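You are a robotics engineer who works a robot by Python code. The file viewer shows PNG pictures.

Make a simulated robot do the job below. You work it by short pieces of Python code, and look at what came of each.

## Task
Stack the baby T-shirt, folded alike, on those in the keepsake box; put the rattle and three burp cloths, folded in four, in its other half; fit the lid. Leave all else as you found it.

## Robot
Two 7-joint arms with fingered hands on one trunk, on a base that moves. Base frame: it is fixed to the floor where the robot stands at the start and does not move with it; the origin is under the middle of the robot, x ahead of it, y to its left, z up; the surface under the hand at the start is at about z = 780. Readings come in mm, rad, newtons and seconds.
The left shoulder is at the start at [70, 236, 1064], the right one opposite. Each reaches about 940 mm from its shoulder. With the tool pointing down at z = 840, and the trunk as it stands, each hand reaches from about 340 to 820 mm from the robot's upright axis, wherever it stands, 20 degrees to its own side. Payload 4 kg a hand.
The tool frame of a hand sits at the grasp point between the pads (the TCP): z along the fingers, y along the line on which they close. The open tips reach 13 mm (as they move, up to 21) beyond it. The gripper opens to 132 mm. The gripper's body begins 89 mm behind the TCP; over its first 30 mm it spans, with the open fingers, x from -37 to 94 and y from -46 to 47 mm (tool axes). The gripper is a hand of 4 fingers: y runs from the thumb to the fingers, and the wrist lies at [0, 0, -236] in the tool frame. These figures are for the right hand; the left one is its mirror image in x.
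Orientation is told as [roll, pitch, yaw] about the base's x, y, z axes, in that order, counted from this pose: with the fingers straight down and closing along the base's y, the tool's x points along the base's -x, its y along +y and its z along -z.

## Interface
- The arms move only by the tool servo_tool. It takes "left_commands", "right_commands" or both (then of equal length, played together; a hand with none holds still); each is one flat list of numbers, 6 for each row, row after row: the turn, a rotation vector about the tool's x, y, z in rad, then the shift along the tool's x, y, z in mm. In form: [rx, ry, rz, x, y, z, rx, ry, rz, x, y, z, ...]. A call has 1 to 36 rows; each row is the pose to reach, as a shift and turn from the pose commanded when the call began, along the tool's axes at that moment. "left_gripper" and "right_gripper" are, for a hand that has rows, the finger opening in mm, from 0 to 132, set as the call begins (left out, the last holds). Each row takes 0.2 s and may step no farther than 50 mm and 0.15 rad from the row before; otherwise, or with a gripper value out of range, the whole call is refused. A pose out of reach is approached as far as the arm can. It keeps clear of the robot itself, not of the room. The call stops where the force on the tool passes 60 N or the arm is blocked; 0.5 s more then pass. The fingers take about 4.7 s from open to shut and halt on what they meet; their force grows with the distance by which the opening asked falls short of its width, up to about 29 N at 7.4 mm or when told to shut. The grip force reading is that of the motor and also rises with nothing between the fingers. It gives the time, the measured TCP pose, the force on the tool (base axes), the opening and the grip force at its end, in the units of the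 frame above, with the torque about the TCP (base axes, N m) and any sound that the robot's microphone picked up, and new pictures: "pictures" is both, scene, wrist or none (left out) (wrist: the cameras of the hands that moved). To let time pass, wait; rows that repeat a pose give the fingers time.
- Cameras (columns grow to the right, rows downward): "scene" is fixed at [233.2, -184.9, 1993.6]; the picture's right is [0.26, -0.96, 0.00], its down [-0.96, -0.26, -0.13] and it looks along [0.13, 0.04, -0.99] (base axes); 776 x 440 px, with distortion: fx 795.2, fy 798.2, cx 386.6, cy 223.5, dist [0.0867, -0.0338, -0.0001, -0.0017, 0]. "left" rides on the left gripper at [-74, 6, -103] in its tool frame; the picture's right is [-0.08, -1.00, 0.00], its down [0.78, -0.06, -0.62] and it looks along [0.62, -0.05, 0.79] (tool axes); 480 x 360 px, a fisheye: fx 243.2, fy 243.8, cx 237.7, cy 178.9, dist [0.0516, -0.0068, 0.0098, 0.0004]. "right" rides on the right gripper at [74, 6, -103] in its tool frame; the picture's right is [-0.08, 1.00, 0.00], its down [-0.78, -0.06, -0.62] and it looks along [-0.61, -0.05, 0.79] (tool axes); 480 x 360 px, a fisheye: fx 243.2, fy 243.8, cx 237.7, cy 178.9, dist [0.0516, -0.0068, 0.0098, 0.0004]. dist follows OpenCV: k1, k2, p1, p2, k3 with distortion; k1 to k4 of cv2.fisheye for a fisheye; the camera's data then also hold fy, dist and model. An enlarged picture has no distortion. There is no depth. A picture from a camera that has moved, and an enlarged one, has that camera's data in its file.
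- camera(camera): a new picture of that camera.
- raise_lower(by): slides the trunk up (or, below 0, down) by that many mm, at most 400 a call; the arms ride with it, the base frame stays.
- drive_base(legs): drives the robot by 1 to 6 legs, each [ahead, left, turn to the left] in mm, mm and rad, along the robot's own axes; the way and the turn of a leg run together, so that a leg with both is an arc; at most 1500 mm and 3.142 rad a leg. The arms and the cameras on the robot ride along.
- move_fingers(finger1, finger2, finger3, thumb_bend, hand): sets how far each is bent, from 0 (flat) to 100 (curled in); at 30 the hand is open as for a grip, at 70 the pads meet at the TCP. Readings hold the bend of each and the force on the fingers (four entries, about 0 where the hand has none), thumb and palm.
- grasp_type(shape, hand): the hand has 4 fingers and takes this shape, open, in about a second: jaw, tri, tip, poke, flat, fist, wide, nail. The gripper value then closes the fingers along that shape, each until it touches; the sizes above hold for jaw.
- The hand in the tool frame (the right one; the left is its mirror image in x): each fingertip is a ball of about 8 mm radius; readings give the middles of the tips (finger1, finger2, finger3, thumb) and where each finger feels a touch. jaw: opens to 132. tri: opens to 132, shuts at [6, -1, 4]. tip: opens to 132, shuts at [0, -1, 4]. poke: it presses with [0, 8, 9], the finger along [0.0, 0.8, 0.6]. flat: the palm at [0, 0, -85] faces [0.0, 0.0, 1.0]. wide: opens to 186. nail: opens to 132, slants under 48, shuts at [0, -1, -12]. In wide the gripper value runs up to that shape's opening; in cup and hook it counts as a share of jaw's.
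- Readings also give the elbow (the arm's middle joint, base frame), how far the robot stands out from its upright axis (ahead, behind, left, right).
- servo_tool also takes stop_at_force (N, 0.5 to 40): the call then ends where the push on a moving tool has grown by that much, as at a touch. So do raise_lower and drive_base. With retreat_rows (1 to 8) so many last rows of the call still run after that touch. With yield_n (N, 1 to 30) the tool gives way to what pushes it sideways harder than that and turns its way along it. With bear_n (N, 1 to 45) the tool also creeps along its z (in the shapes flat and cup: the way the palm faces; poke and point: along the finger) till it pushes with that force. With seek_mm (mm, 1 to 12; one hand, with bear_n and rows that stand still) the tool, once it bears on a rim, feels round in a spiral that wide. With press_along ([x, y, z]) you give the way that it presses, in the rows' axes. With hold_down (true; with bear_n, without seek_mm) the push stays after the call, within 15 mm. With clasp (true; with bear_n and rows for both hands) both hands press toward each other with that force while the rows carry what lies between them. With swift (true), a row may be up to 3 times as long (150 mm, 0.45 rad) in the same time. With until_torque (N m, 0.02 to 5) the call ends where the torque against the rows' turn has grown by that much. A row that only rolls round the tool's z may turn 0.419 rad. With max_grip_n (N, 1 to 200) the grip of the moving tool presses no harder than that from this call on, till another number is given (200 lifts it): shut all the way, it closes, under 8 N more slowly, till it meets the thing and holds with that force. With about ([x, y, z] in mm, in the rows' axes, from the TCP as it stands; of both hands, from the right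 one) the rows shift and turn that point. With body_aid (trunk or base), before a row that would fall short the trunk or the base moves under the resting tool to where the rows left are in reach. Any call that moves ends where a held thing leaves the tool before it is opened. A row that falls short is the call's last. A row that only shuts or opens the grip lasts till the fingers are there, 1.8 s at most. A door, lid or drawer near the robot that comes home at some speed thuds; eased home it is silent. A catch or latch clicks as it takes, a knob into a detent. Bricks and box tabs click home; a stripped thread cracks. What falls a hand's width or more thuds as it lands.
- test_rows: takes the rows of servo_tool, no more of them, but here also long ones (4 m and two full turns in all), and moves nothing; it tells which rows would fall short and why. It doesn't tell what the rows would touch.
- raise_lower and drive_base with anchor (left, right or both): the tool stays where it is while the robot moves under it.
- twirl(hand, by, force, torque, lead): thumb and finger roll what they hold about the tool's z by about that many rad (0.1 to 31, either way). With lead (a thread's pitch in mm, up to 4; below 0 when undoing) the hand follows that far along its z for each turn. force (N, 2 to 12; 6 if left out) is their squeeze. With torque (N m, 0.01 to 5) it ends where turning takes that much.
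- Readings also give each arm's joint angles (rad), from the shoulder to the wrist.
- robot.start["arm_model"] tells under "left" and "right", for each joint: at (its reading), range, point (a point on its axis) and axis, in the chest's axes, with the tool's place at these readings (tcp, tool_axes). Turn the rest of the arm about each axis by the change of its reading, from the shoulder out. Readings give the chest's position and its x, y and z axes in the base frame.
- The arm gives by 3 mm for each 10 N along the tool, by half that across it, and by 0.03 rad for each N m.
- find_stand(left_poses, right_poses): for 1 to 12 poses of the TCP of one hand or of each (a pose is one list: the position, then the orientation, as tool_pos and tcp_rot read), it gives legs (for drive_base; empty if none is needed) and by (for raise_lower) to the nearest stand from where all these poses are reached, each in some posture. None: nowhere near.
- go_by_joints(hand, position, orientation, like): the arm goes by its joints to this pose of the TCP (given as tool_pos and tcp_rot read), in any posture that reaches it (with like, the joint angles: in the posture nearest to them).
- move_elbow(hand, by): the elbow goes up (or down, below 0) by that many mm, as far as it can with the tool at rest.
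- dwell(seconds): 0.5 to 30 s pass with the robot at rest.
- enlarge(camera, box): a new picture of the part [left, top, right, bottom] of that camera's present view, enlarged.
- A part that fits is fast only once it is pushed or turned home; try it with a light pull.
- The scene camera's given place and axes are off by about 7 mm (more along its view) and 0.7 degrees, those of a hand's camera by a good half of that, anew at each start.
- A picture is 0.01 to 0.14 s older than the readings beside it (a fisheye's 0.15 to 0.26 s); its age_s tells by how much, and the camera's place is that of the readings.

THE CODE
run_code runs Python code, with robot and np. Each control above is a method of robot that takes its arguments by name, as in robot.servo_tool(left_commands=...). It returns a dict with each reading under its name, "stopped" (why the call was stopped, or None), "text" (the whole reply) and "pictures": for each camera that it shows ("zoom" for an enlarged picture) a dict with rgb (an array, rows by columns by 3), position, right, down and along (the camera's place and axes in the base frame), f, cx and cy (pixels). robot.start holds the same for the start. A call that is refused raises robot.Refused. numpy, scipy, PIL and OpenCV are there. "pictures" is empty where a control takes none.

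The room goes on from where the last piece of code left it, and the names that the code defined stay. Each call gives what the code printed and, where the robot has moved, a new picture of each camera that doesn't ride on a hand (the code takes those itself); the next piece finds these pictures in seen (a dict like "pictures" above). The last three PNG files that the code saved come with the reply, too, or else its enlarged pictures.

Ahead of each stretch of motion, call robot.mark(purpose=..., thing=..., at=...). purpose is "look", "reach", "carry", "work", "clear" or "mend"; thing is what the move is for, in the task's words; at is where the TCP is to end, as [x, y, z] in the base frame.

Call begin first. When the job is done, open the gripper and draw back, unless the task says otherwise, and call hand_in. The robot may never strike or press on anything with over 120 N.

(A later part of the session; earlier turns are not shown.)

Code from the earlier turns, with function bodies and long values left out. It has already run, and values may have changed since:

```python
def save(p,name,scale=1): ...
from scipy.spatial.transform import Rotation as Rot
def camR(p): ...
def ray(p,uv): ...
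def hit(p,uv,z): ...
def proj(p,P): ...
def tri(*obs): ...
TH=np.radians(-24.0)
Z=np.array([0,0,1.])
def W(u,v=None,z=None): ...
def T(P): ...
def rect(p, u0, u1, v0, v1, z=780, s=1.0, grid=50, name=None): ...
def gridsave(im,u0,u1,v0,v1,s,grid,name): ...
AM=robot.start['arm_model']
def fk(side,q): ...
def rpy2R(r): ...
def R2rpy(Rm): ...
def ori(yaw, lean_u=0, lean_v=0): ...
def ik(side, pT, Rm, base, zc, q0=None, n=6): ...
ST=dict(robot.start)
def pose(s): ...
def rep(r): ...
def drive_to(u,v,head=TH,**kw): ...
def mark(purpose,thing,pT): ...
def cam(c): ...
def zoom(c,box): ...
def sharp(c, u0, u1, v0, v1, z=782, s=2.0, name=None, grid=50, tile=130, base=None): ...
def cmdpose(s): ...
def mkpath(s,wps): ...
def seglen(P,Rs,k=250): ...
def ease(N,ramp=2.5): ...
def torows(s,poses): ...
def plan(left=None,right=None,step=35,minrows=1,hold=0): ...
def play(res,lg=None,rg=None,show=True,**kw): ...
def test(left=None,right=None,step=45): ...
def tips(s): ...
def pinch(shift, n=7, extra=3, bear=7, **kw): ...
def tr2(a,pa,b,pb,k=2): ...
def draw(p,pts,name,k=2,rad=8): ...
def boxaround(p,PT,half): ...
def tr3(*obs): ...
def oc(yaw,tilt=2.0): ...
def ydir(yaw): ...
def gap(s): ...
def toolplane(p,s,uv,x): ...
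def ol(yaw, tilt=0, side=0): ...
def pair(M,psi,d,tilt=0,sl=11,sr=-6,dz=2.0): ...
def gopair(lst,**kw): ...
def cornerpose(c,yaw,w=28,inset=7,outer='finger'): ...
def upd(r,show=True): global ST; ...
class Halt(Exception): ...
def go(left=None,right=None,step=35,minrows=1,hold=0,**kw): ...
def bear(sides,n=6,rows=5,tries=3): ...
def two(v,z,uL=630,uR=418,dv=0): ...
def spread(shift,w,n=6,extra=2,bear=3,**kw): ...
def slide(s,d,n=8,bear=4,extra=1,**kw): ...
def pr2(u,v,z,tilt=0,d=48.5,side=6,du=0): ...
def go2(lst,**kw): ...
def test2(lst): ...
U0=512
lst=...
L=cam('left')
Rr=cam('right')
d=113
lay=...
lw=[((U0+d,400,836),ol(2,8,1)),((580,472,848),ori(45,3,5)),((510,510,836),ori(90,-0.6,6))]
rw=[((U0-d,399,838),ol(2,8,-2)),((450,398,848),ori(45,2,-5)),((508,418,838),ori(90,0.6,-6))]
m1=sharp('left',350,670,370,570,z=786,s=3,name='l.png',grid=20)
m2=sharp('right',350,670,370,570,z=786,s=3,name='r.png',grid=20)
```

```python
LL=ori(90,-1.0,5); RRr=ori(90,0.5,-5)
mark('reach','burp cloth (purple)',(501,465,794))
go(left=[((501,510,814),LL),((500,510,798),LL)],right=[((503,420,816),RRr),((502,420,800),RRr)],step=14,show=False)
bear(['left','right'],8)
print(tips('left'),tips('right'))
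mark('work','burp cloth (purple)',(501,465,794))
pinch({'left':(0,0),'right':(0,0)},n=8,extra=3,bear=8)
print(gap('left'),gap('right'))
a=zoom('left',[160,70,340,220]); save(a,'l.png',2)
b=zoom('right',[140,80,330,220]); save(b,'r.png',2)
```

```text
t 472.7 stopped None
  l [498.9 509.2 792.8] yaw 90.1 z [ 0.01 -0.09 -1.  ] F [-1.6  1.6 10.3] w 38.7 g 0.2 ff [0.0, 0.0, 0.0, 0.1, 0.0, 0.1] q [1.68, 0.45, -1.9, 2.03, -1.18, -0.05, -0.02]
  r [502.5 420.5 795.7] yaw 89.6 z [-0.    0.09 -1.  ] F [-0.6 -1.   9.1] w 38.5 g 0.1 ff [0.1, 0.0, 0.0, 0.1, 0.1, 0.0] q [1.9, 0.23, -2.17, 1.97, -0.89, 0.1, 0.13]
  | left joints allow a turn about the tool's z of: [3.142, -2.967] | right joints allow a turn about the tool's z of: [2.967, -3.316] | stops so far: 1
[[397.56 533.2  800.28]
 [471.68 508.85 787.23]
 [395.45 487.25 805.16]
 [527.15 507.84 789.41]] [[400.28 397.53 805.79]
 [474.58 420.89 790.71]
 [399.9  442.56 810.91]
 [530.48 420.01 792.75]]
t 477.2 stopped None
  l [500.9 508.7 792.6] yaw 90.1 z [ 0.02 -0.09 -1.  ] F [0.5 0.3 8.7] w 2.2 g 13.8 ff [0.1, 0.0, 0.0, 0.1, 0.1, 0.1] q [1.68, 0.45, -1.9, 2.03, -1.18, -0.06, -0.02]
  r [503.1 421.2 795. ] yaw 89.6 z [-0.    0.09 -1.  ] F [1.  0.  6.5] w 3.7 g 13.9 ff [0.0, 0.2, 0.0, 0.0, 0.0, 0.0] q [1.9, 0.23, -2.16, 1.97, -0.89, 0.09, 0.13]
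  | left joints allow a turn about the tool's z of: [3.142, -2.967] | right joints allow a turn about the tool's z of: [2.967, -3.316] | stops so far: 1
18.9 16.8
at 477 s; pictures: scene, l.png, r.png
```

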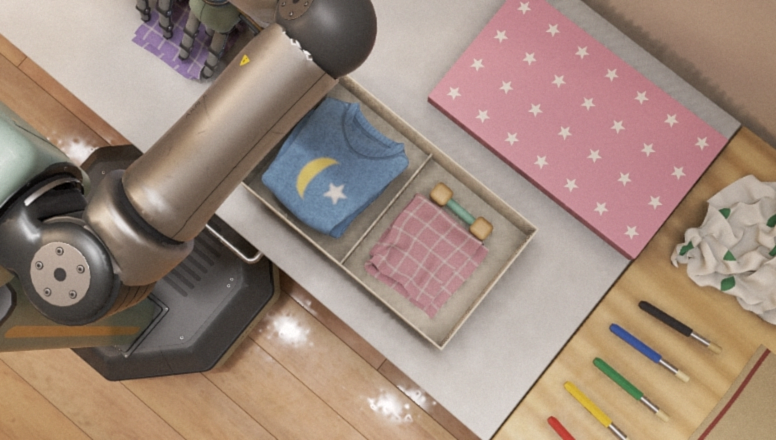

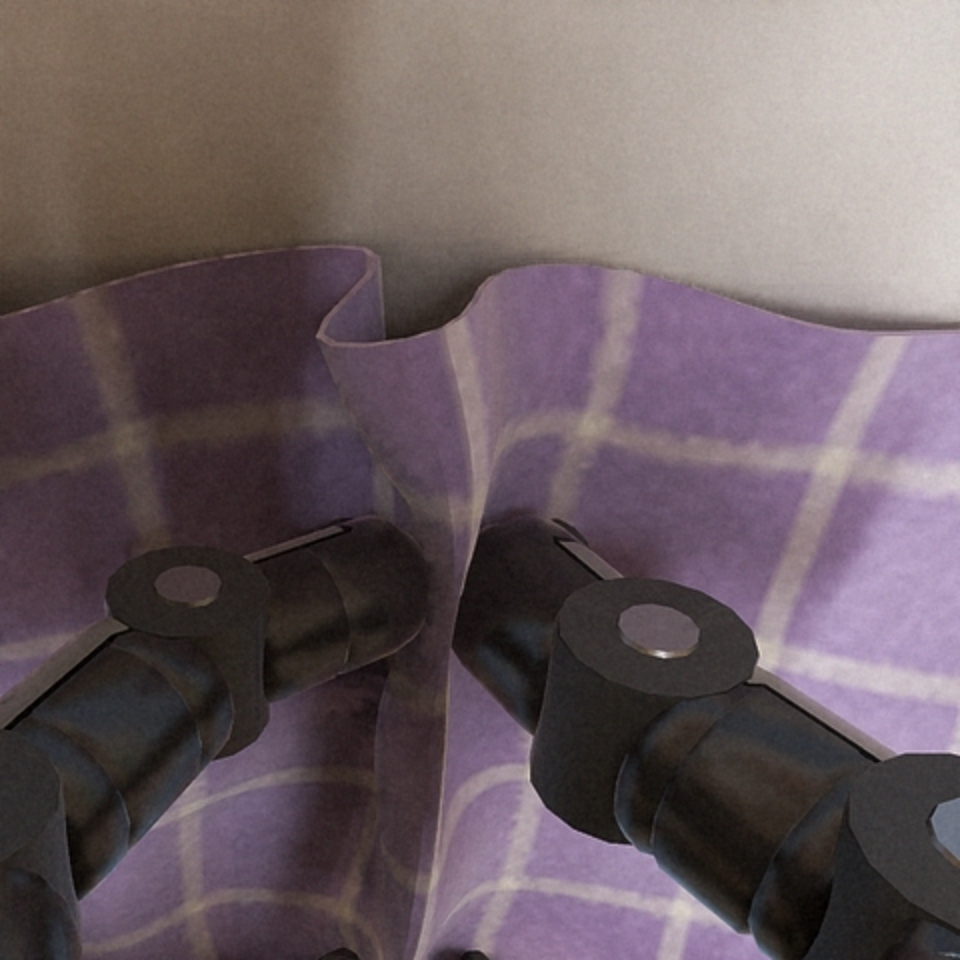

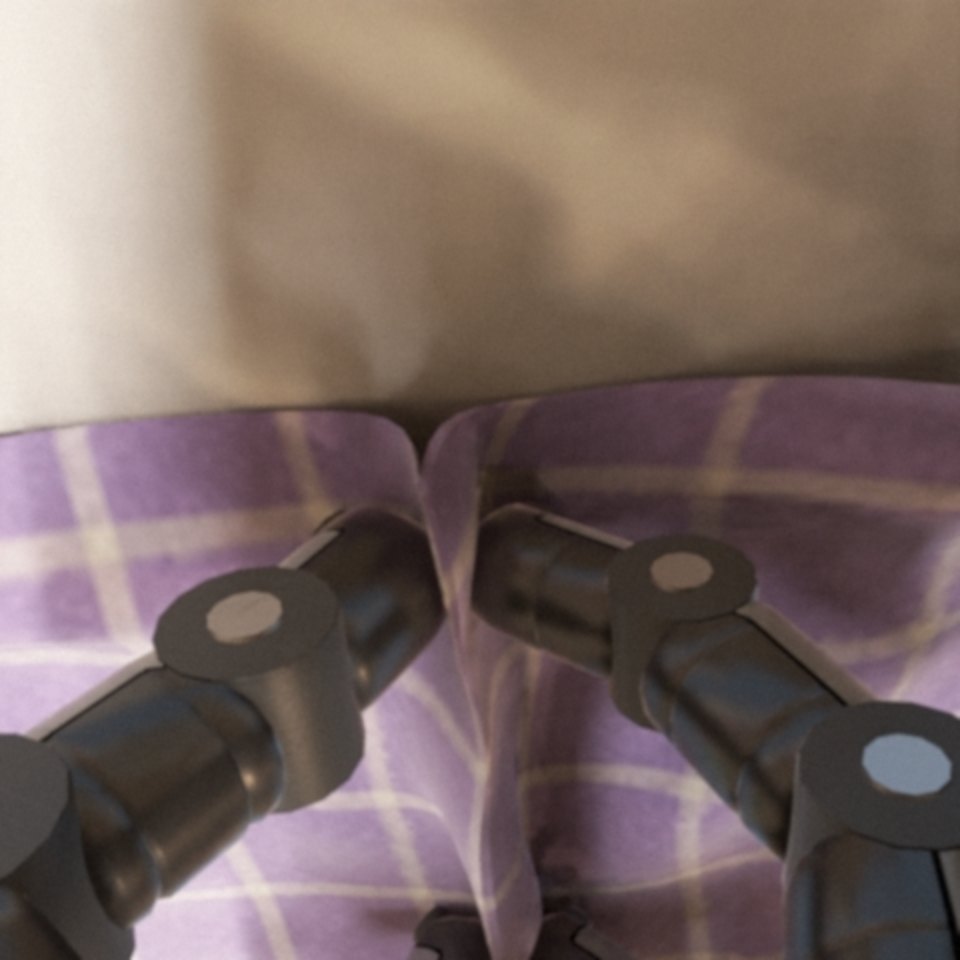

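```python
d=43
mark('carry','burp cloth (purple)',(398,455,1014))
lst=[(501,465,832,0,d,5,1),(497,463,925,0,d,6,0),(455,458,998,0,d,6,0),(398,455,1014,0,d,6,0)]
go2(lst,step=24,hold=1)
print(gap('left'),gap('right'))
L=cam('left'); Rr=cam('right'); save(L,'l.png',2); save(Rr,'r.png',2)
```

```text
t 480.4 stopped None
  l [ 398.1  498.4 1013.1] yaw 89.6 z [-0.   -0.1  -0.99] F [ 0.1 -0.3 -0.6] w 2.0 g 13.8 ff [0.0, 0.0, 0.1, 0.1, 0.0, 0.1] q [2.24, 0.51, -1.65, 2.38, -1.18, 0.54, 0.41]
  r [ 399.1  411.6 1016.6] yaw 90.3 z [ 0.   0.1 -1. ] F [-0.1  0.8 -0.6] w 3.3 g 14.1 ff [0.1, 0.0, 0.0, 0.1, 0.1, 0.0] q [2.35, 0.43, -1.76, 2.34, -1.04, 0.56, 0.46]
  | left joints allow a turn about the tool's z of: [3.316, -2.618] | right joints allow a turn about the tool's z of: [2.443, -3.491] | stops so far: 1
18.9 16.8
at 481 s; pictures: scene, l.png, r.png
```

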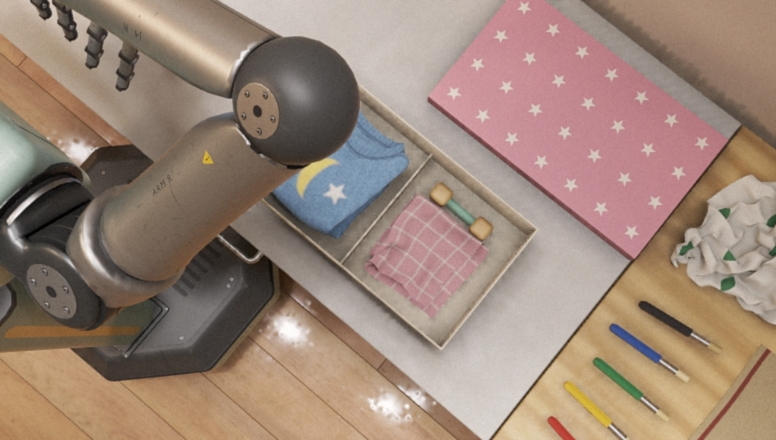

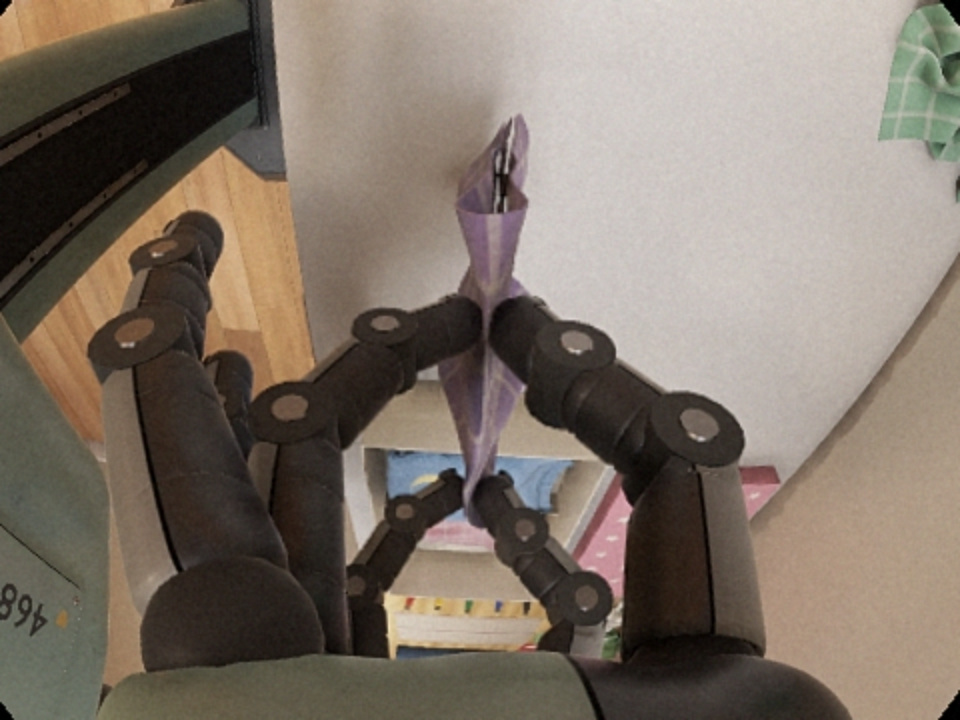

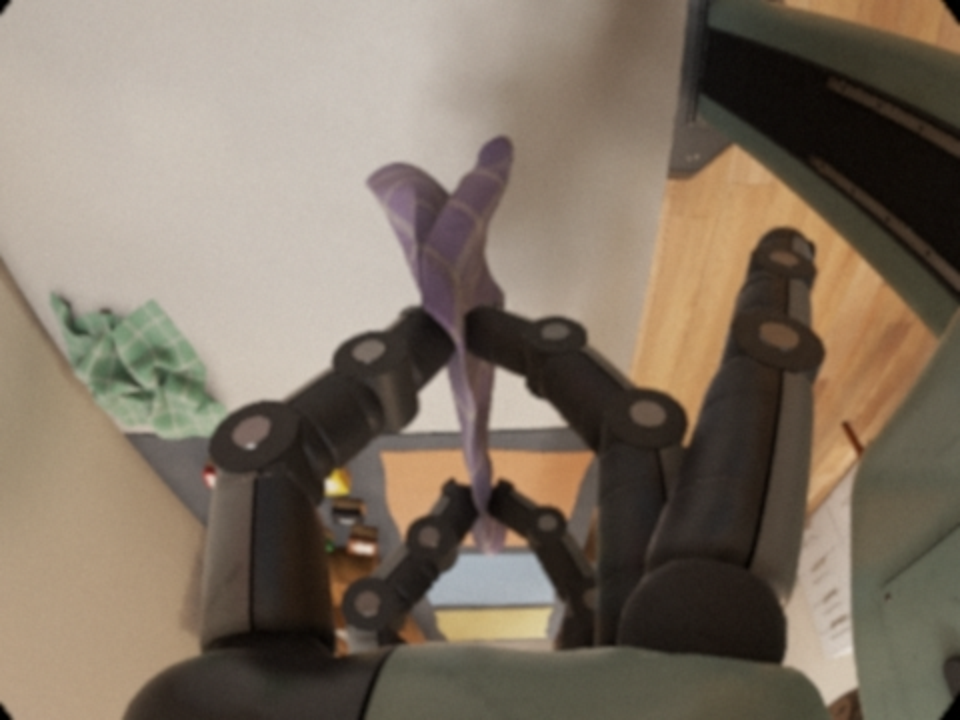

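```python
vm=-56
mark('carry','burp cloth (purple)',(455,vm,830))
drive_to(-40,-72)
lst=[(274,vm,992,0,d),(274,vm,964,0,d),(330,vm,946,6,d),(388,vm,910,13,d),(428,vm,878,15,d)]
test2(lst+[(453,vm,826,15,d)])
go2(lst,step=20,hold=1)
print(gap('left'),gap('right'))
L=cam('left'); Rr=cam('right'); save(L,'l.png',2); save(Rr,'r.png',2)
```

```text
t 484.3 stopped None
  l [ 289.4  -15.4 1013.3] yaw 89.9 z [-0.01 -0.1  -0.99] F [ 0.1 -0.5 -0.2] w 2.0 g 14.3 ff [0.0, 0.1, 0.0, 0.0, 0.1, 0.0] q [2.24, 0.51, -1.65, 2.38, -1.18, 0.55, 0.41]
  r [ 290.3 -102.  1015.8] yaw 90.5 z [-0.   0.1 -1. ] F [-0.1  0.7 -0.4] w 3.3 g 14.3 ff [0.1, 0.1, 0.0, 0.1, 0.1, 0.0] q [2.35, 0.43, -1.76, 2.34, -1.04, 0.56, 0.46]
  | stops so far: 1
base [-37.28 -72.64   0.  ] -23.94963583646841 chest z 1165.1
every row is in reach
left fingertips at the last pose, as now bent (base frame): [[349.0, -143.0, 841.0], [401.0, -192.0, 824.0], [330.0, -185.0, 845.0], [417.0, -200.0, 821.0]]
right fingertips at the last pose, as now bent (base frame): [[287.0, -262.0, 849.0], [368.0, -272.0, 826.0], [305.0, -220.0, 855.0], [384.0, -279.0, 823.0]]
t 487.7 stopped None
  l [427.8 -12.3 878.7] yaw 89.4 z [-0.25 -0.1  -0.96] F [ 0.2  0.2 -0.3] w 2.0 g 13.7 ff [0.0, 0.0, 0.1, 0.1, 0.1, 0.0] q [1.92, 0.35, -2.0, 1.73, -1.16, 0.55, -0.19]
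  r [428.  -99.3 881. ] yaw 90.8 z [-0.26  0.1  -0.96] F [-0.3  0.3 -0.5] w 3.3 g 13.8 ff [0.0, 0.0, 0.1, 0.1, 0.1, 0.0] q [2.01, 0.24, -2.12, 1.71, -0.99, 0.63, -0.08]
  | left joints allow a turn about the tool's z of: [3.142, -3.316] | right joints allow a turn about the tool's z of: [3.142, -3.142] | stops so far: 1
17.1 17.8
at 488 s; pictures: scene, l.png, r.png
```

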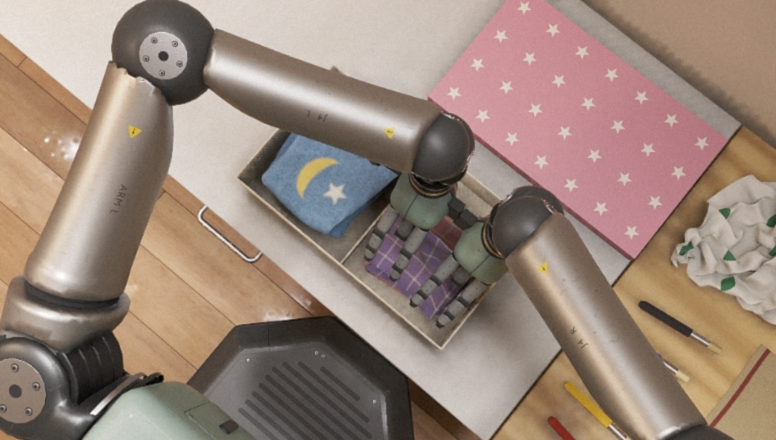

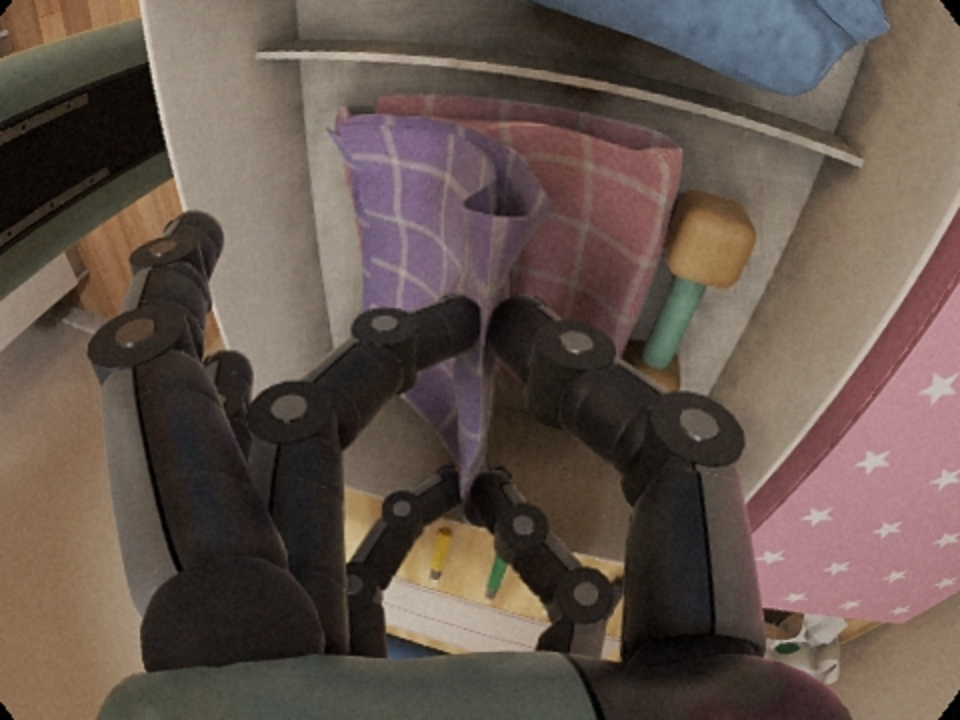

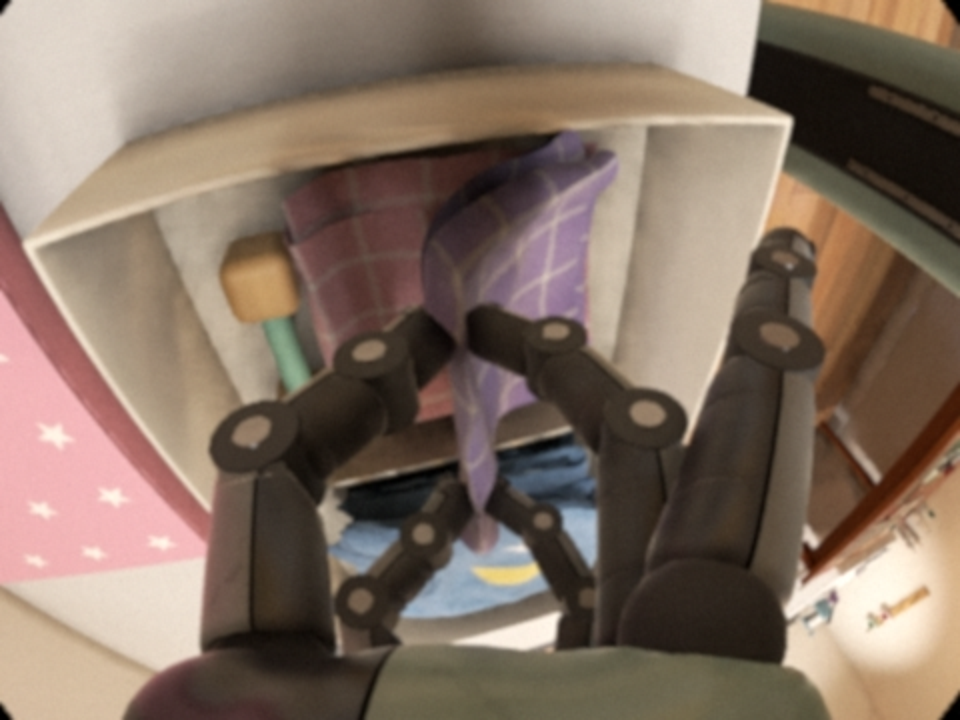

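```python
go2([(446,vm+1,853,14,d),(457,vm+1,830,12,d)],step=10,stop_at_force=4)
mark('clear','burp cloth (purple)',(440,vm,910))
go2([(456,vm+1,830.5,12,d)],lg=20,rg=20,minrows=2,hold=3,show=False)
print(gap('left'),gap('right'))
go2([(452,vm+1,865,12,d),(440,vm+2,912,10,d+5)],step=20)
m1=sharp('left',300,560,-170,70,z=808,s=3.4,name='l.png',grid=50)
m2=sharp('right',300,560,-170,70,z=808,s=3.4,name='r.png',grid=50)
```

```text
t 490.5 stopped None
  l [456.8 -12.3 829.1] yaw 89.3 z [-0.21 -0.11 -0.97] F [ 0.2  0.4 -0.4] w 2.0 g 14.1 ff [0.1, 0.1, 0.0, 0.1, 0.0, 0.0] q [1.85, 0.3, -2.07, 1.63, -1.09, 0.47, -0.24]
  r [457.2 -97.6 832.3] yaw 90.4 z [-0.21  0.11 -0.97] F [-0.4  0.  -0.1] w 3.3 g 13.6 ff [0.0, 0.0, 0.0, 0.0, 0.0, 0.0] q [1.92, 0.2, -2.17, 1.61, -0.95, 0.54, -0.13]
  | left joints allow a turn about the tool's z of: [2.967, -3.316] | right joints allow a turn about the tool's z of: [3.316, -3.142] | stops so far: 1
38.8 36.7
t 493.7 stopped None
  l [439.5  -6.5 912.2] yaw 89.4 z [-0.17 -0.1  -0.98] F [-0.2  0.4 -0.7] w 19.6 g 0.0 ff [0.0, 0.0, 0.0, 0.0, 0.0, 0.0] q [2.0, 0.38, -1.97, 1.78, -1.18, 0.52, -0.17]
  r [ 440.1 -101.8  914.4] yaw 90.6 z [-0.18  0.1  -0.98] F [ 0.   0.2 -0.5] w 20.5 g 0.1 ff [0.0, 0.1, 0.0, 0.1, 0.0, 0.0] q [2.09, 0.26, -2.1, 1.76, -1.01, 0.61, -0.06]
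  | left joints allow a turn about the tool's z of: [3.142, -3.142] | right joints allow a turn about the tool's z of: [3.142, -3.142] | stops so far: 1
at 494 s; pictures: scene, l.png, r.png
```

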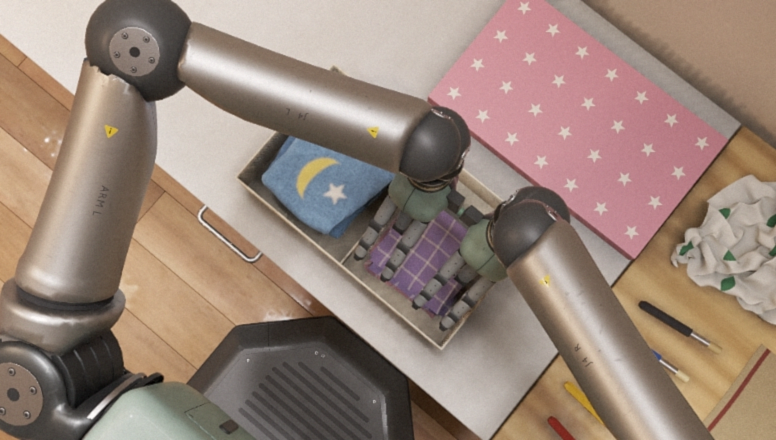

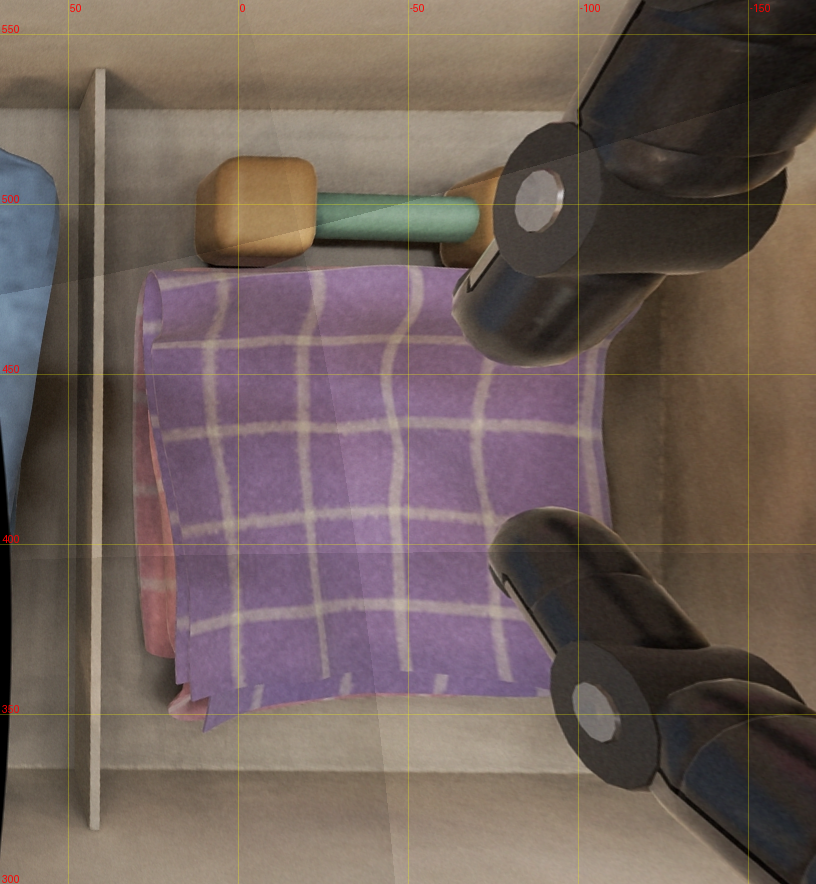

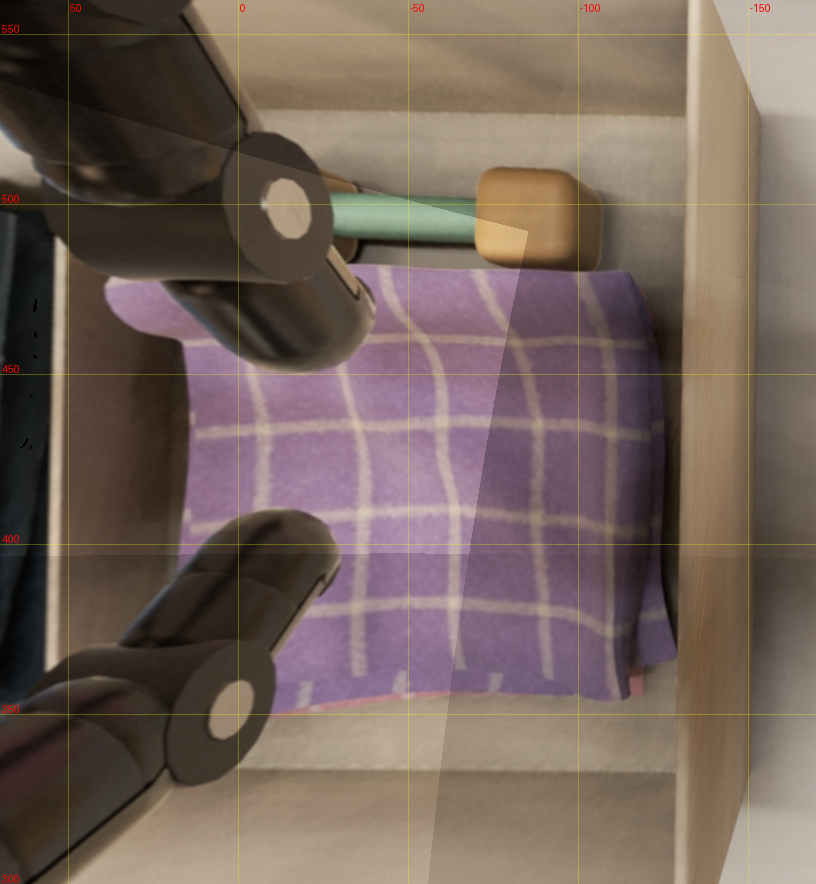

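```python
def P6(p,Rm): return [float(x) for x in W(p)]+[float(x) for x in R2rpy(Rm)]
r=robot.find_stand(left_poses=[P6((735,700,793),ori(95,0,0))],right_poses=[P6((750,570,795),ori(110,0,-3))])
print(r['text'])
```

```text
legs: [[225.0, 450.0, 0.0], [0.0, 0.0, 0.524]]
by: -100.0
at 494 s; pictures: scene
```

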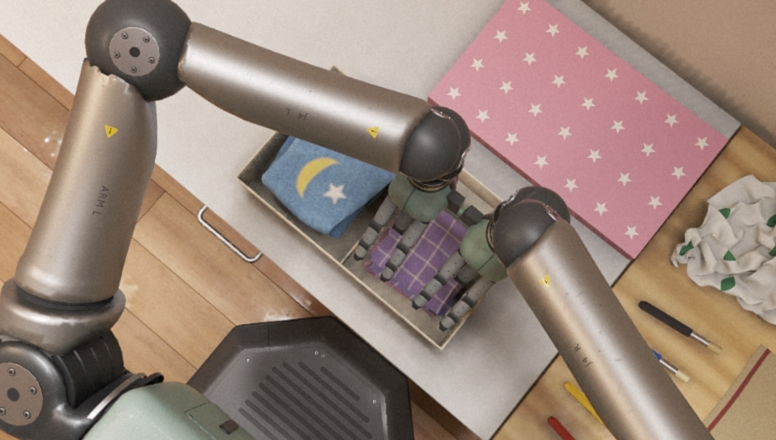

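```python
def ikh(side,pT,Rm,base,zc,dh,q0):
    # heading TH+dh: rotate the target about the base instead
    a=-np.radians(dh); c,s=np.cos(a),np.sin(a); dlt=np.array(pT[:2])-np.array(base)
    p=(base[0]+c*dlt[0]-s*dlt[1],base[1]+s*dlt[0]+c*dlt[1],pT[2])
    return ik(side,p,Rot.from_rotvec(Z*a).as_matrix()@Rm,base,zc,q0)
qL=np.array([1.7,-0.06,-2.24,0.86,-1.1,0.52,-0.43]); qR=np.array([1.74,0.11,-2.2,1.05,-1.1,0.44,-0.5])
print(AM['left']['range'])
print('check',ikh('left',(738.7,308,791),ori(98,0,0),(67.4,250),1165,0.3,qL))
for base,dh,zc in [((72,520),0,1165),((72,520),6,1165),((72,520),6,1100),((72,560),0,1165),((72,560),4,1165),((72,600),0,1165),((72,480),10,1165)]:
    l=ikh('left',(735,700,793),ori(95,0,0),base,zc,dh,qL); r=ikh('right',(752,572,795),ol(110,0,-5),base,zc,dh,qR)
    print(base,dh,zc,'L',l[0].round(2),round(l[1],1),'R',r[0].round(2),round(r[1],1))
```

```text
[[-1.15192, 2.96706], [-0.40143, 2.56563], [-2.56563, 2.56563], [0.03491, 2.51327], [-1.46608, 1.46608], [-2.00713, 2.00713], [-3.00197, 3.00197]]
check (array([ 1.65, -0.11, -2.27,  0.69, -1.14,  0.58, -0.53]), np.float64(0.030934495762782715), np.float64(0.2870033245258019))
(72, 520) 0 1165 L [ 1.69  0.24 -2.15  0.99 -1.17  0.39 -0.69] 0.0 R [ 1.59 -0.36 -2.54  0.43 -0.92  0.92 -0.79] 10.1
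(72, 520) 6 1165 L [ 1.66  0.02 -2.21  0.76 -1.17  0.51 -0.76] 0.0 R [ 1.65 -0.19 -2.42  0.6  -0.97  0.8  -0.8 ] 0.0
(72, 520) 6 1100 L [ 1.81  0.03 -2.27  0.87 -1.17  0.62 -0.71] 0.0 R [ 1.78 -0.17 -2.39  0.69 -1.03  0.85 -0.8 ] 0.0
(72, 560) 0 1165 L [ 1.69  0.15 -2.15  0.95 -1.17  0.42 -0.63] 0.0 R [ 1.61 -0.3  -2.54  0.47 -0.93  0.93 -0.84] 0.3
(72, 560) 4 1165 L [ 1.67  0.   -2.19  0.8  -1.17  0.49 -0.69] 0.0 R [ 1.65 -0.14 -2.34  0.63 -1.04  0.73 -0.9 ] 0.0
(72, 600) 0 1165 L [ 1.68  0.06 -2.16  0.88 -1.17  0.45 -0.59] 0.0 R [ 1.65 -0.17 -2.41  0.61 -1.    0.79 -0.93] 0.0
(72, 480) 10 1165 L [ 1.65 -0.08 -2.34  0.63 -1.11  0.66 -0.82] 0.0 R [ 1.65 -0.18 -2.41  0.6  -0.98  0.79 -0.75] 0.0
at 494 s; pictures: none, as the robot has not moved
```

```python
S=cam('scene'); x,y,h=ST['robot x, y, heading']; B=T([x,y,0])
for z in (150,250,330):
    print(z,(T(hit(S,np.array([[190,385],[232,322],[330,316],[405,378],[411,432]]),z))-B)[:,:2].round(0).tolist())
a=zoom('scene',[0,0,260,260]); save(a,'z.png',1.5)
L=cam('left'); save(L,'l.png',2); Rr=cam('right'); save(Rr,'r.png',2)
```

```text
150 [[-46.0, 268.0], [119.0, 287.0], [270.0, 122.0], [271.0, -100.0], [188.0, -184.0]]
250 [[-26.0, 253.0], [130.0, 271.0], [273.0, 115.0], [274.0, -94.0], [196.0, -175.0]]
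330 [[-10.0, 242.0], [139.0, 259.0], [276.0, 110.0], [277.0, -90.0], [202.0, -167.0]]
at 494 s; pictures: z.png, l.png, r.png
```

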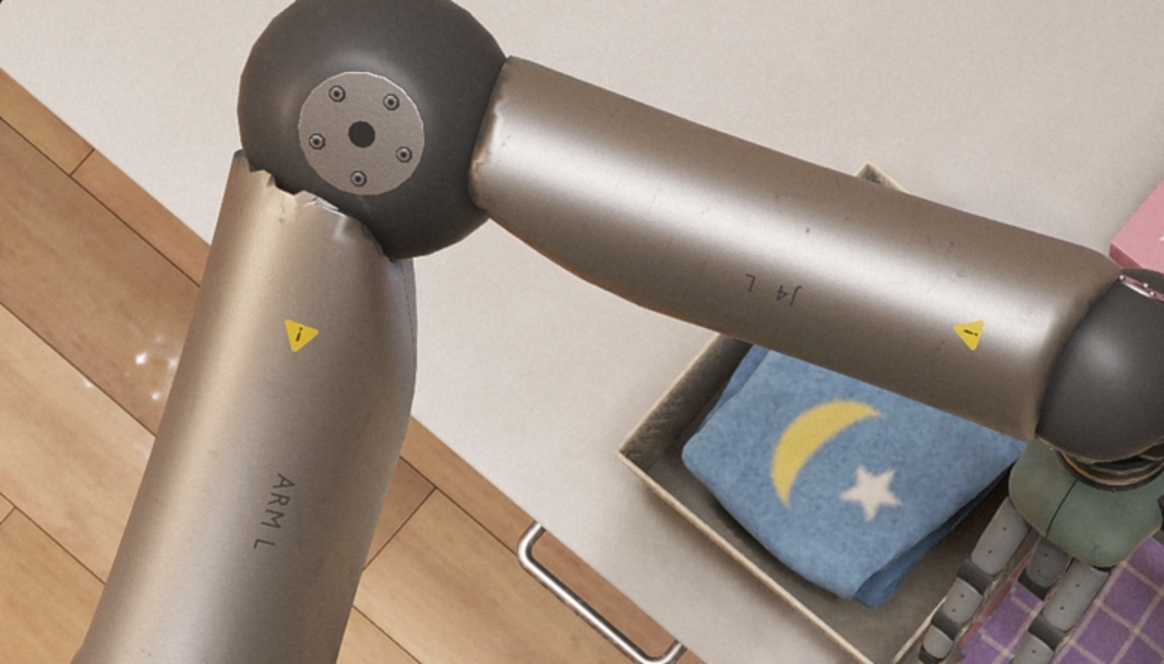

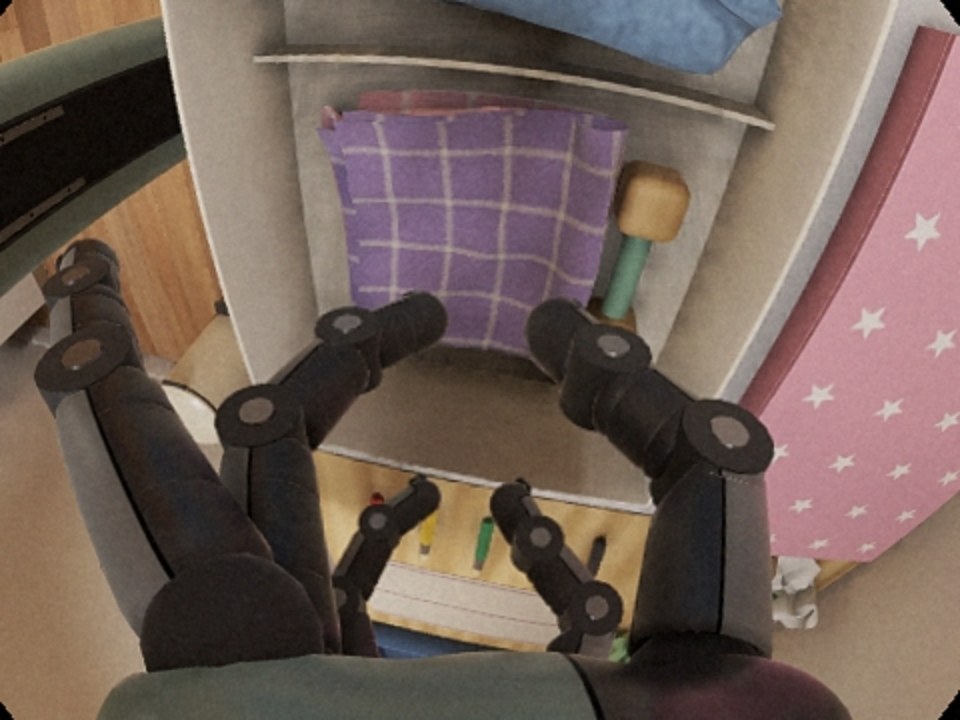

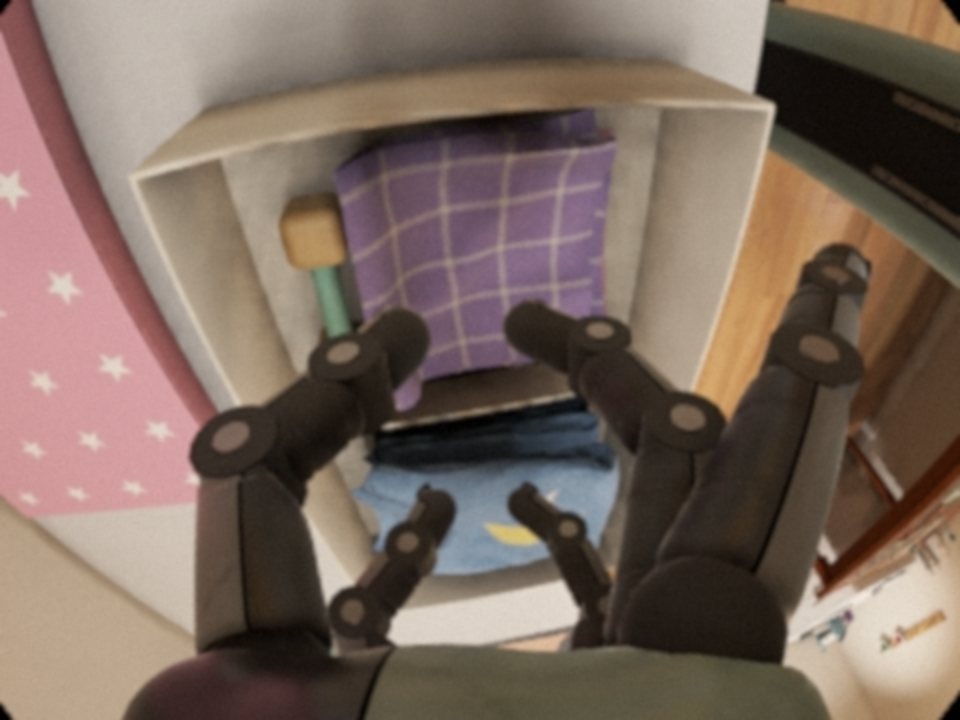

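```python
for la,rb in [((62,112),(872,172)),((85,185),(895,98)),((62,112),(895,98)),((85,185),(872,172))]:
    X,res=tr2(L,la,Rr,rb); print(la,rb,(X-[B[0],B[1],0]).round(0),res)
# silhouettes of the column, cut with the table's height
for p,pts in ((L,[(0,72),(80,40),(160,20),(0,290),(90,225),(180,165)]),(Rr,[(770,8),(860,30),(960,62),(775,150),(870,215),(960,282)])):
    for q in pts:
        o=T(p['position']); dd=T(ray(p,np.array([q])/2)[0]); print(q,(o-[B[0],B[1],0]).round(0),'azim',np.degrees(np.arctan2(dd[1],dd[0])).round(1))
for base,dh,zc in [((70,442),12,1165),((70,442),16,1165),((70,442),14,1090),((70,442),16,1090),((70,450),14,1090)]:
    l=ikh('left',(735,700,793),ori(95,0,0),base,zc,dh,qL); r=ikh('right',(752,572,795),ol(110,0,-5),base,zc,dh,qR)
    print(base,dh,zc,'L',l[0].round(2),round(l[1],1),'R',r[0].round(2),round(r[1],1))
```

```text
(62, 112) (872, 172) [-18.  53. 648.] [2.6 2.6]
(85, 185) (895, 98) [-17. -34. 649.] [2.3 2.3]
(62, 112) (895, 98) [-269.    5.  470.] [4. 4.]
(85, 185) (872, 172) [108.  12. 738.] [1.7 1.7]
(0, 72) [ 488.  150. 1009.] azim -176.2
(80, 40) [ 488.  150. 1009.] azim -176.6
(160, 20) [ 488.  150. 1009.] azim -176.2
(0, 290) [ 488.  150. 1009.] azim -156.2
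(90, 225) [ 488.  150. 1009.] azim -155.5
(180, 165) [ 488.  150. 1009.] azim -155.1
(770, 8) [ 489. -114. 1008.] azim 177.4
(860, 30) [ 489. -114. 1008.] azim 177.5
(960, 62) [ 489. -114. 1008.] azim 177.7
(775, 150) [ 489. -114. 1008.] azim 157.5
(870, 215) [ 489. -114. 1008.] azim 157.3
(960, 282) [ 489. -114. 1008.] azim 157.6
(70, 442) 12 1165 L [ 1.64 -0.11 -2.49  0.57 -1.02  0.79 -0.82] 0.1 R [ 1.61 -0.25 -2.54  0.48 -0.91  0.91 -0.66] 0.2
(70, 442) 16 1165 L [ 1.59 -0.23 -2.54  0.42 -1.04  0.86 -0.87] 8.1 R [ 1.64 -0.09 -2.33  0.62 -1.05  0.71 -0.75] 0.0
(70, 442) 14 1090 L [ 1.74 -0.18 -2.54  0.52 -1.12  0.93 -0.89] 0.3 R [ 1.8  -0.14 -2.42  0.68 -1.02  0.87 -0.69] 0.0
(70, 442) 16 1090 L [ 1.73 -0.23 -2.54  0.48 -1.12  0.94 -0.9 ] 5.7 R [ 1.8  -0.07 -2.33  0.73 -1.09  0.78 -0.73] 0.0
(70, 450) 14 1090 L [ 1.75 -0.19 -2.54  0.53 -1.11  0.93 -0.87] 0.3 R [ 1.8  -0.11 -2.38  0.7  -1.06  0.83 -0.72] 0.0
at 494 s; pictures: none, as the robot has not moved
```

```python
mark('reach','burp cloth (green)',(735,635,850))
drive_to(117,412,head=TH+np.radians(15))
lw=[((660,672,890),ori(100,2,2)),((722,696,852),ori(95,0.3,0))]
rw=[((670,545,890),ol(108,3,-4)),((738,566,850),ol(110,0.5,-3))]
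test(left=lw+[((735,700,793),ori(95,0.3,0))],right=rw+[((752,572,795),ol(110,0.5,-3))])
```

```text
t 497.1 stopped None
  l [561.7 597.9 911.8] yaw 104.0 z [-0.14 -0.14 -0.98] F [ 0.2  0.3 -0.6] w 19.6 g 0.1 ff [0.0, 0.0, 0.0, 0.0, 0.0, 0.0] q [2.0, 0.38, -1.98, 1.78, -1.18, 0.52, -0.17]
  r [585.8 506.  914.5] yaw 105.3 z [-0.2   0.05 -0.98] F [-0.1  0.1 -0.5] w 20.5 g 0.0 ff [0.0, 0.0, 0.1, 0.0, 0.0, 0.0] q [2.09, 0.26, -2.1, 1.75, -1.01, 0.61, -0.06]
  | stops so far: 1
base [111.49 414.15   0.  ] -9.11002894258009 chest z 1164.9
every row is in reach
left fingertips at the last pose, as now bent (base frame): [[867.0, 395.0, 806.0], [939.0, 346.0, 789.0], [851.0, 352.0, 806.0], [975.0, 334.0, 790.0]]
right fingertips at the last pose, as now bent (base frame): [[817.0, 200.0, 806.0], [902.0, 218.0, 790.0], [818.0, 246.0, 809.0], [938.0, 215.0, 792.0]]
at 497 s; pictures: scene
```

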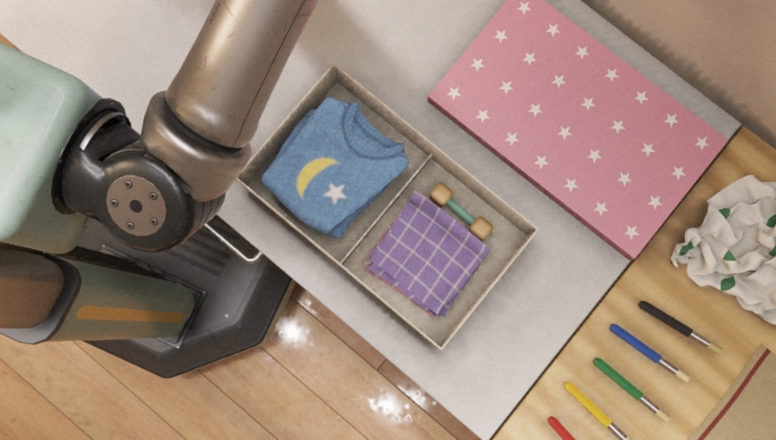

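```python
go(left=lw,right=rw,lg=35,rg=35,step=26)
m1=sharp('left',660,860,600,780,z=784,s=4.5,name='l.png',grid=20)
m2=sharp('right',670,870,500,680,z=784,s=4.5,name='r.png',grid=20)
save(m1['p'],'z.png',2)
```

```text
t 499.6 stopped None
  l [722.4 695.4 852.4] yaw 94.9 z [-0. -0. -1.] F [-0.2  0.1 -0.3] w 33.7 g 0.0 ff [0.1, 0.0, 0.0, 0.0, 0.0, 0.0] q [1.86, 0.13, -2.22, 1.09, -1.13, 0.52, -0.76]
  r [738.3 566.6 850.5] yaw 109.9 z [-0.03  0.05 -1.  ] F [-0.2  0.  -0.3] w 35.2 g 0.0 ff [0.0, 0.0, 0.1, 0.0, 0.0, 0.1] q [1.87, -0.04, -2.25, 1.06, -1.03, 0.62, -0.48]
  | left joints allow a turn about the tool's z of: [2.443, -4.014] | right joints allow a turn about the tool's z of: [0.349, -2.793] | stops so far: 1
at 500 s; pictures: scene, l.png, r.png, z.png
```

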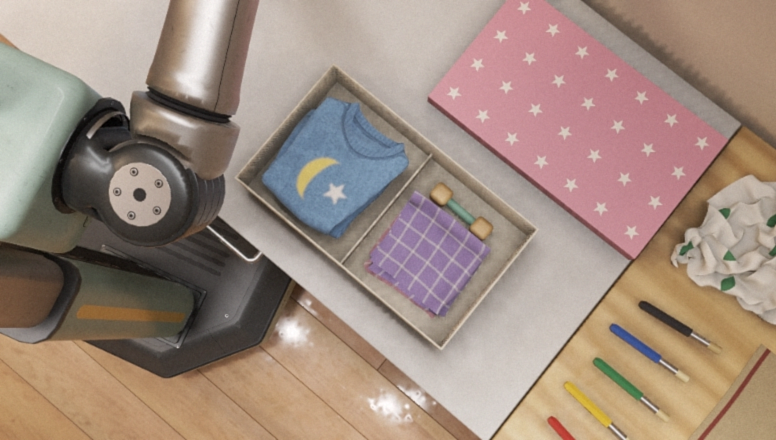

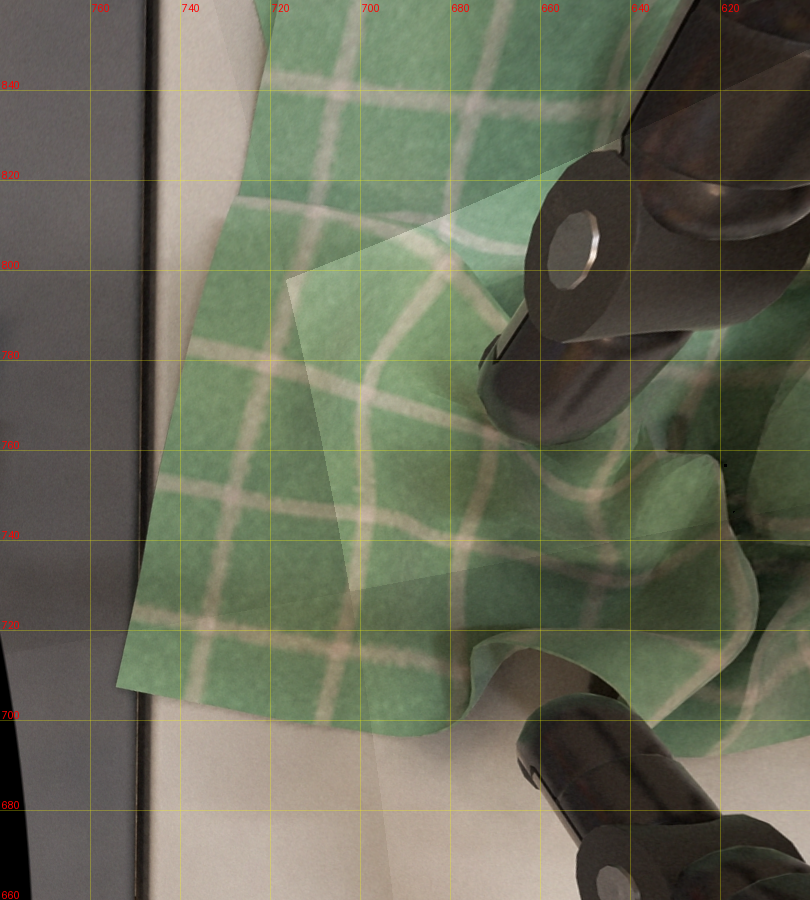

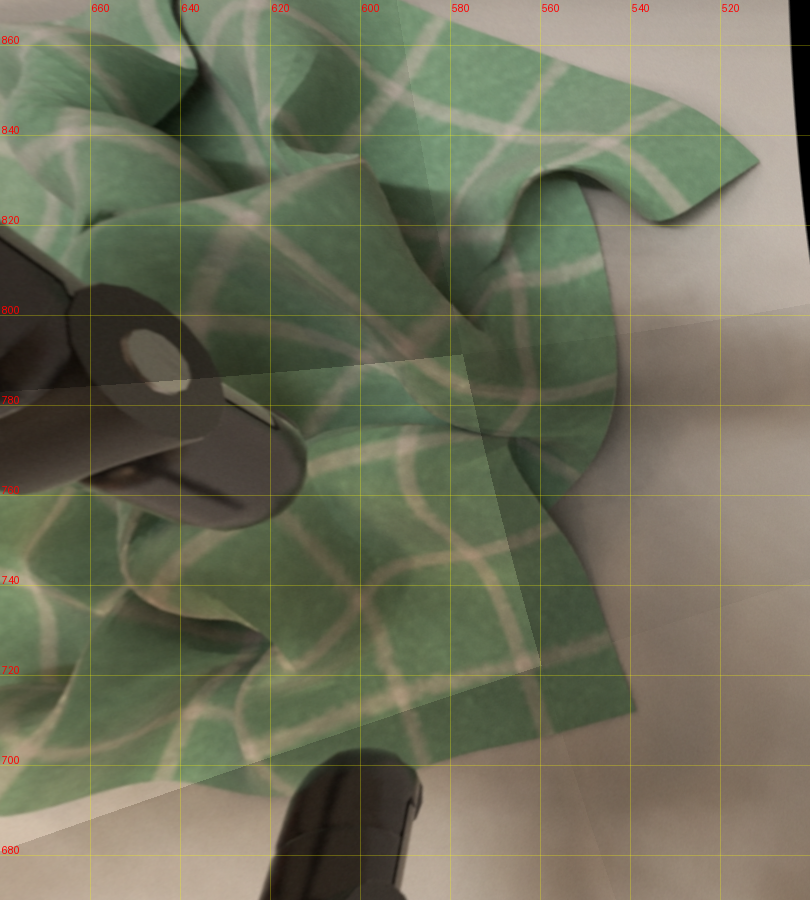

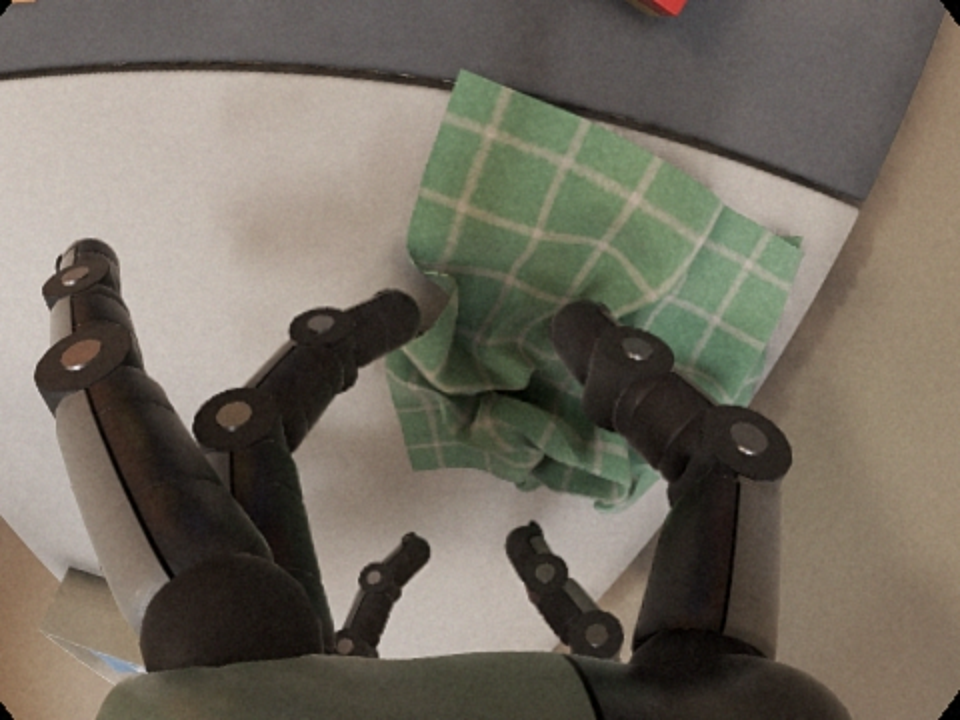

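```python
lw=[((733,720,822),ori(81,0.3,0)),((736.5,725,797),ol(78,0.3,0))]
rw=[((735,568,822),ol(111,0.5,-2)),((735,569,798),ol(111,0.5,-2))]
test(left=lw,right=rw)
mark('reach','burp cloth (green)',(735,647,793))
go(left=lw,right=rw,rg=28,step=14,show=False)
bear(['left','right'],7)
print(tips('left'),tips('right'))
a=zoom('left',[150,90,340,220]); save(a,'l.png',2)
b=zoom('right',[140,90,330,220]); save(b,'r.png',2)
```

```text
every row is in reach
left fingertips at the last pose, as now bent (base frame): [[898.0, 442.0, 810.0], [947.0, 378.0, 792.0], [870.0, 405.0, 810.0], [989.0, 348.0, 793.0]]
right fingertips at the last pose, as now bent (base frame): [[800.0, 202.0, 809.0], [877.0, 221.0, 793.0], [801.0, 248.0, 811.0], [929.0, 219.0, 794.0]]
t 503.3 stopped None
  l [736.4 725.4 790.8] yaw 78.3 z [-0.01  0.   -1.  ] F [-0.4  0.5  7.1] w 35.6 g 0.1 ff [0.1, 0.0, 0.0, 0.0, 3.8, 0.0] q [1.7, 0.09, -2.26, 0.87, -1.11, 0.52, -1.18]
  r [735.3 568.8 793.5] yaw 110.8 z [-0.01  0.03 -1.  ] F [ 0.2 -0.1  7.2] w 29.3 g 0.0 ff [0.0, 0.0, 0.1, 0.0, 0.1, 0.0] q [1.74, -0.07, -2.24, 0.99, -1.03, 0.52, -0.52]
  | left joints allow a turn about the tool's z of: [2.094, -4.538] | right joints allow a turn about the tool's z of: [3.84, -2.618] | stops so far: 1
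[[641.53 768.44 802.91]
 [711.29 730.12 785.78]
 [629.93 724.18 803.53]
 [762.84 719.56 787.31]] [[648.   511.08 804.5 ]
 [714.39 561.42 788.47]
 [629.95 553.82 806.32]
 [756.82 576.72 790.34]]
at 503 s; pictures: scene, l.png, r.png
```

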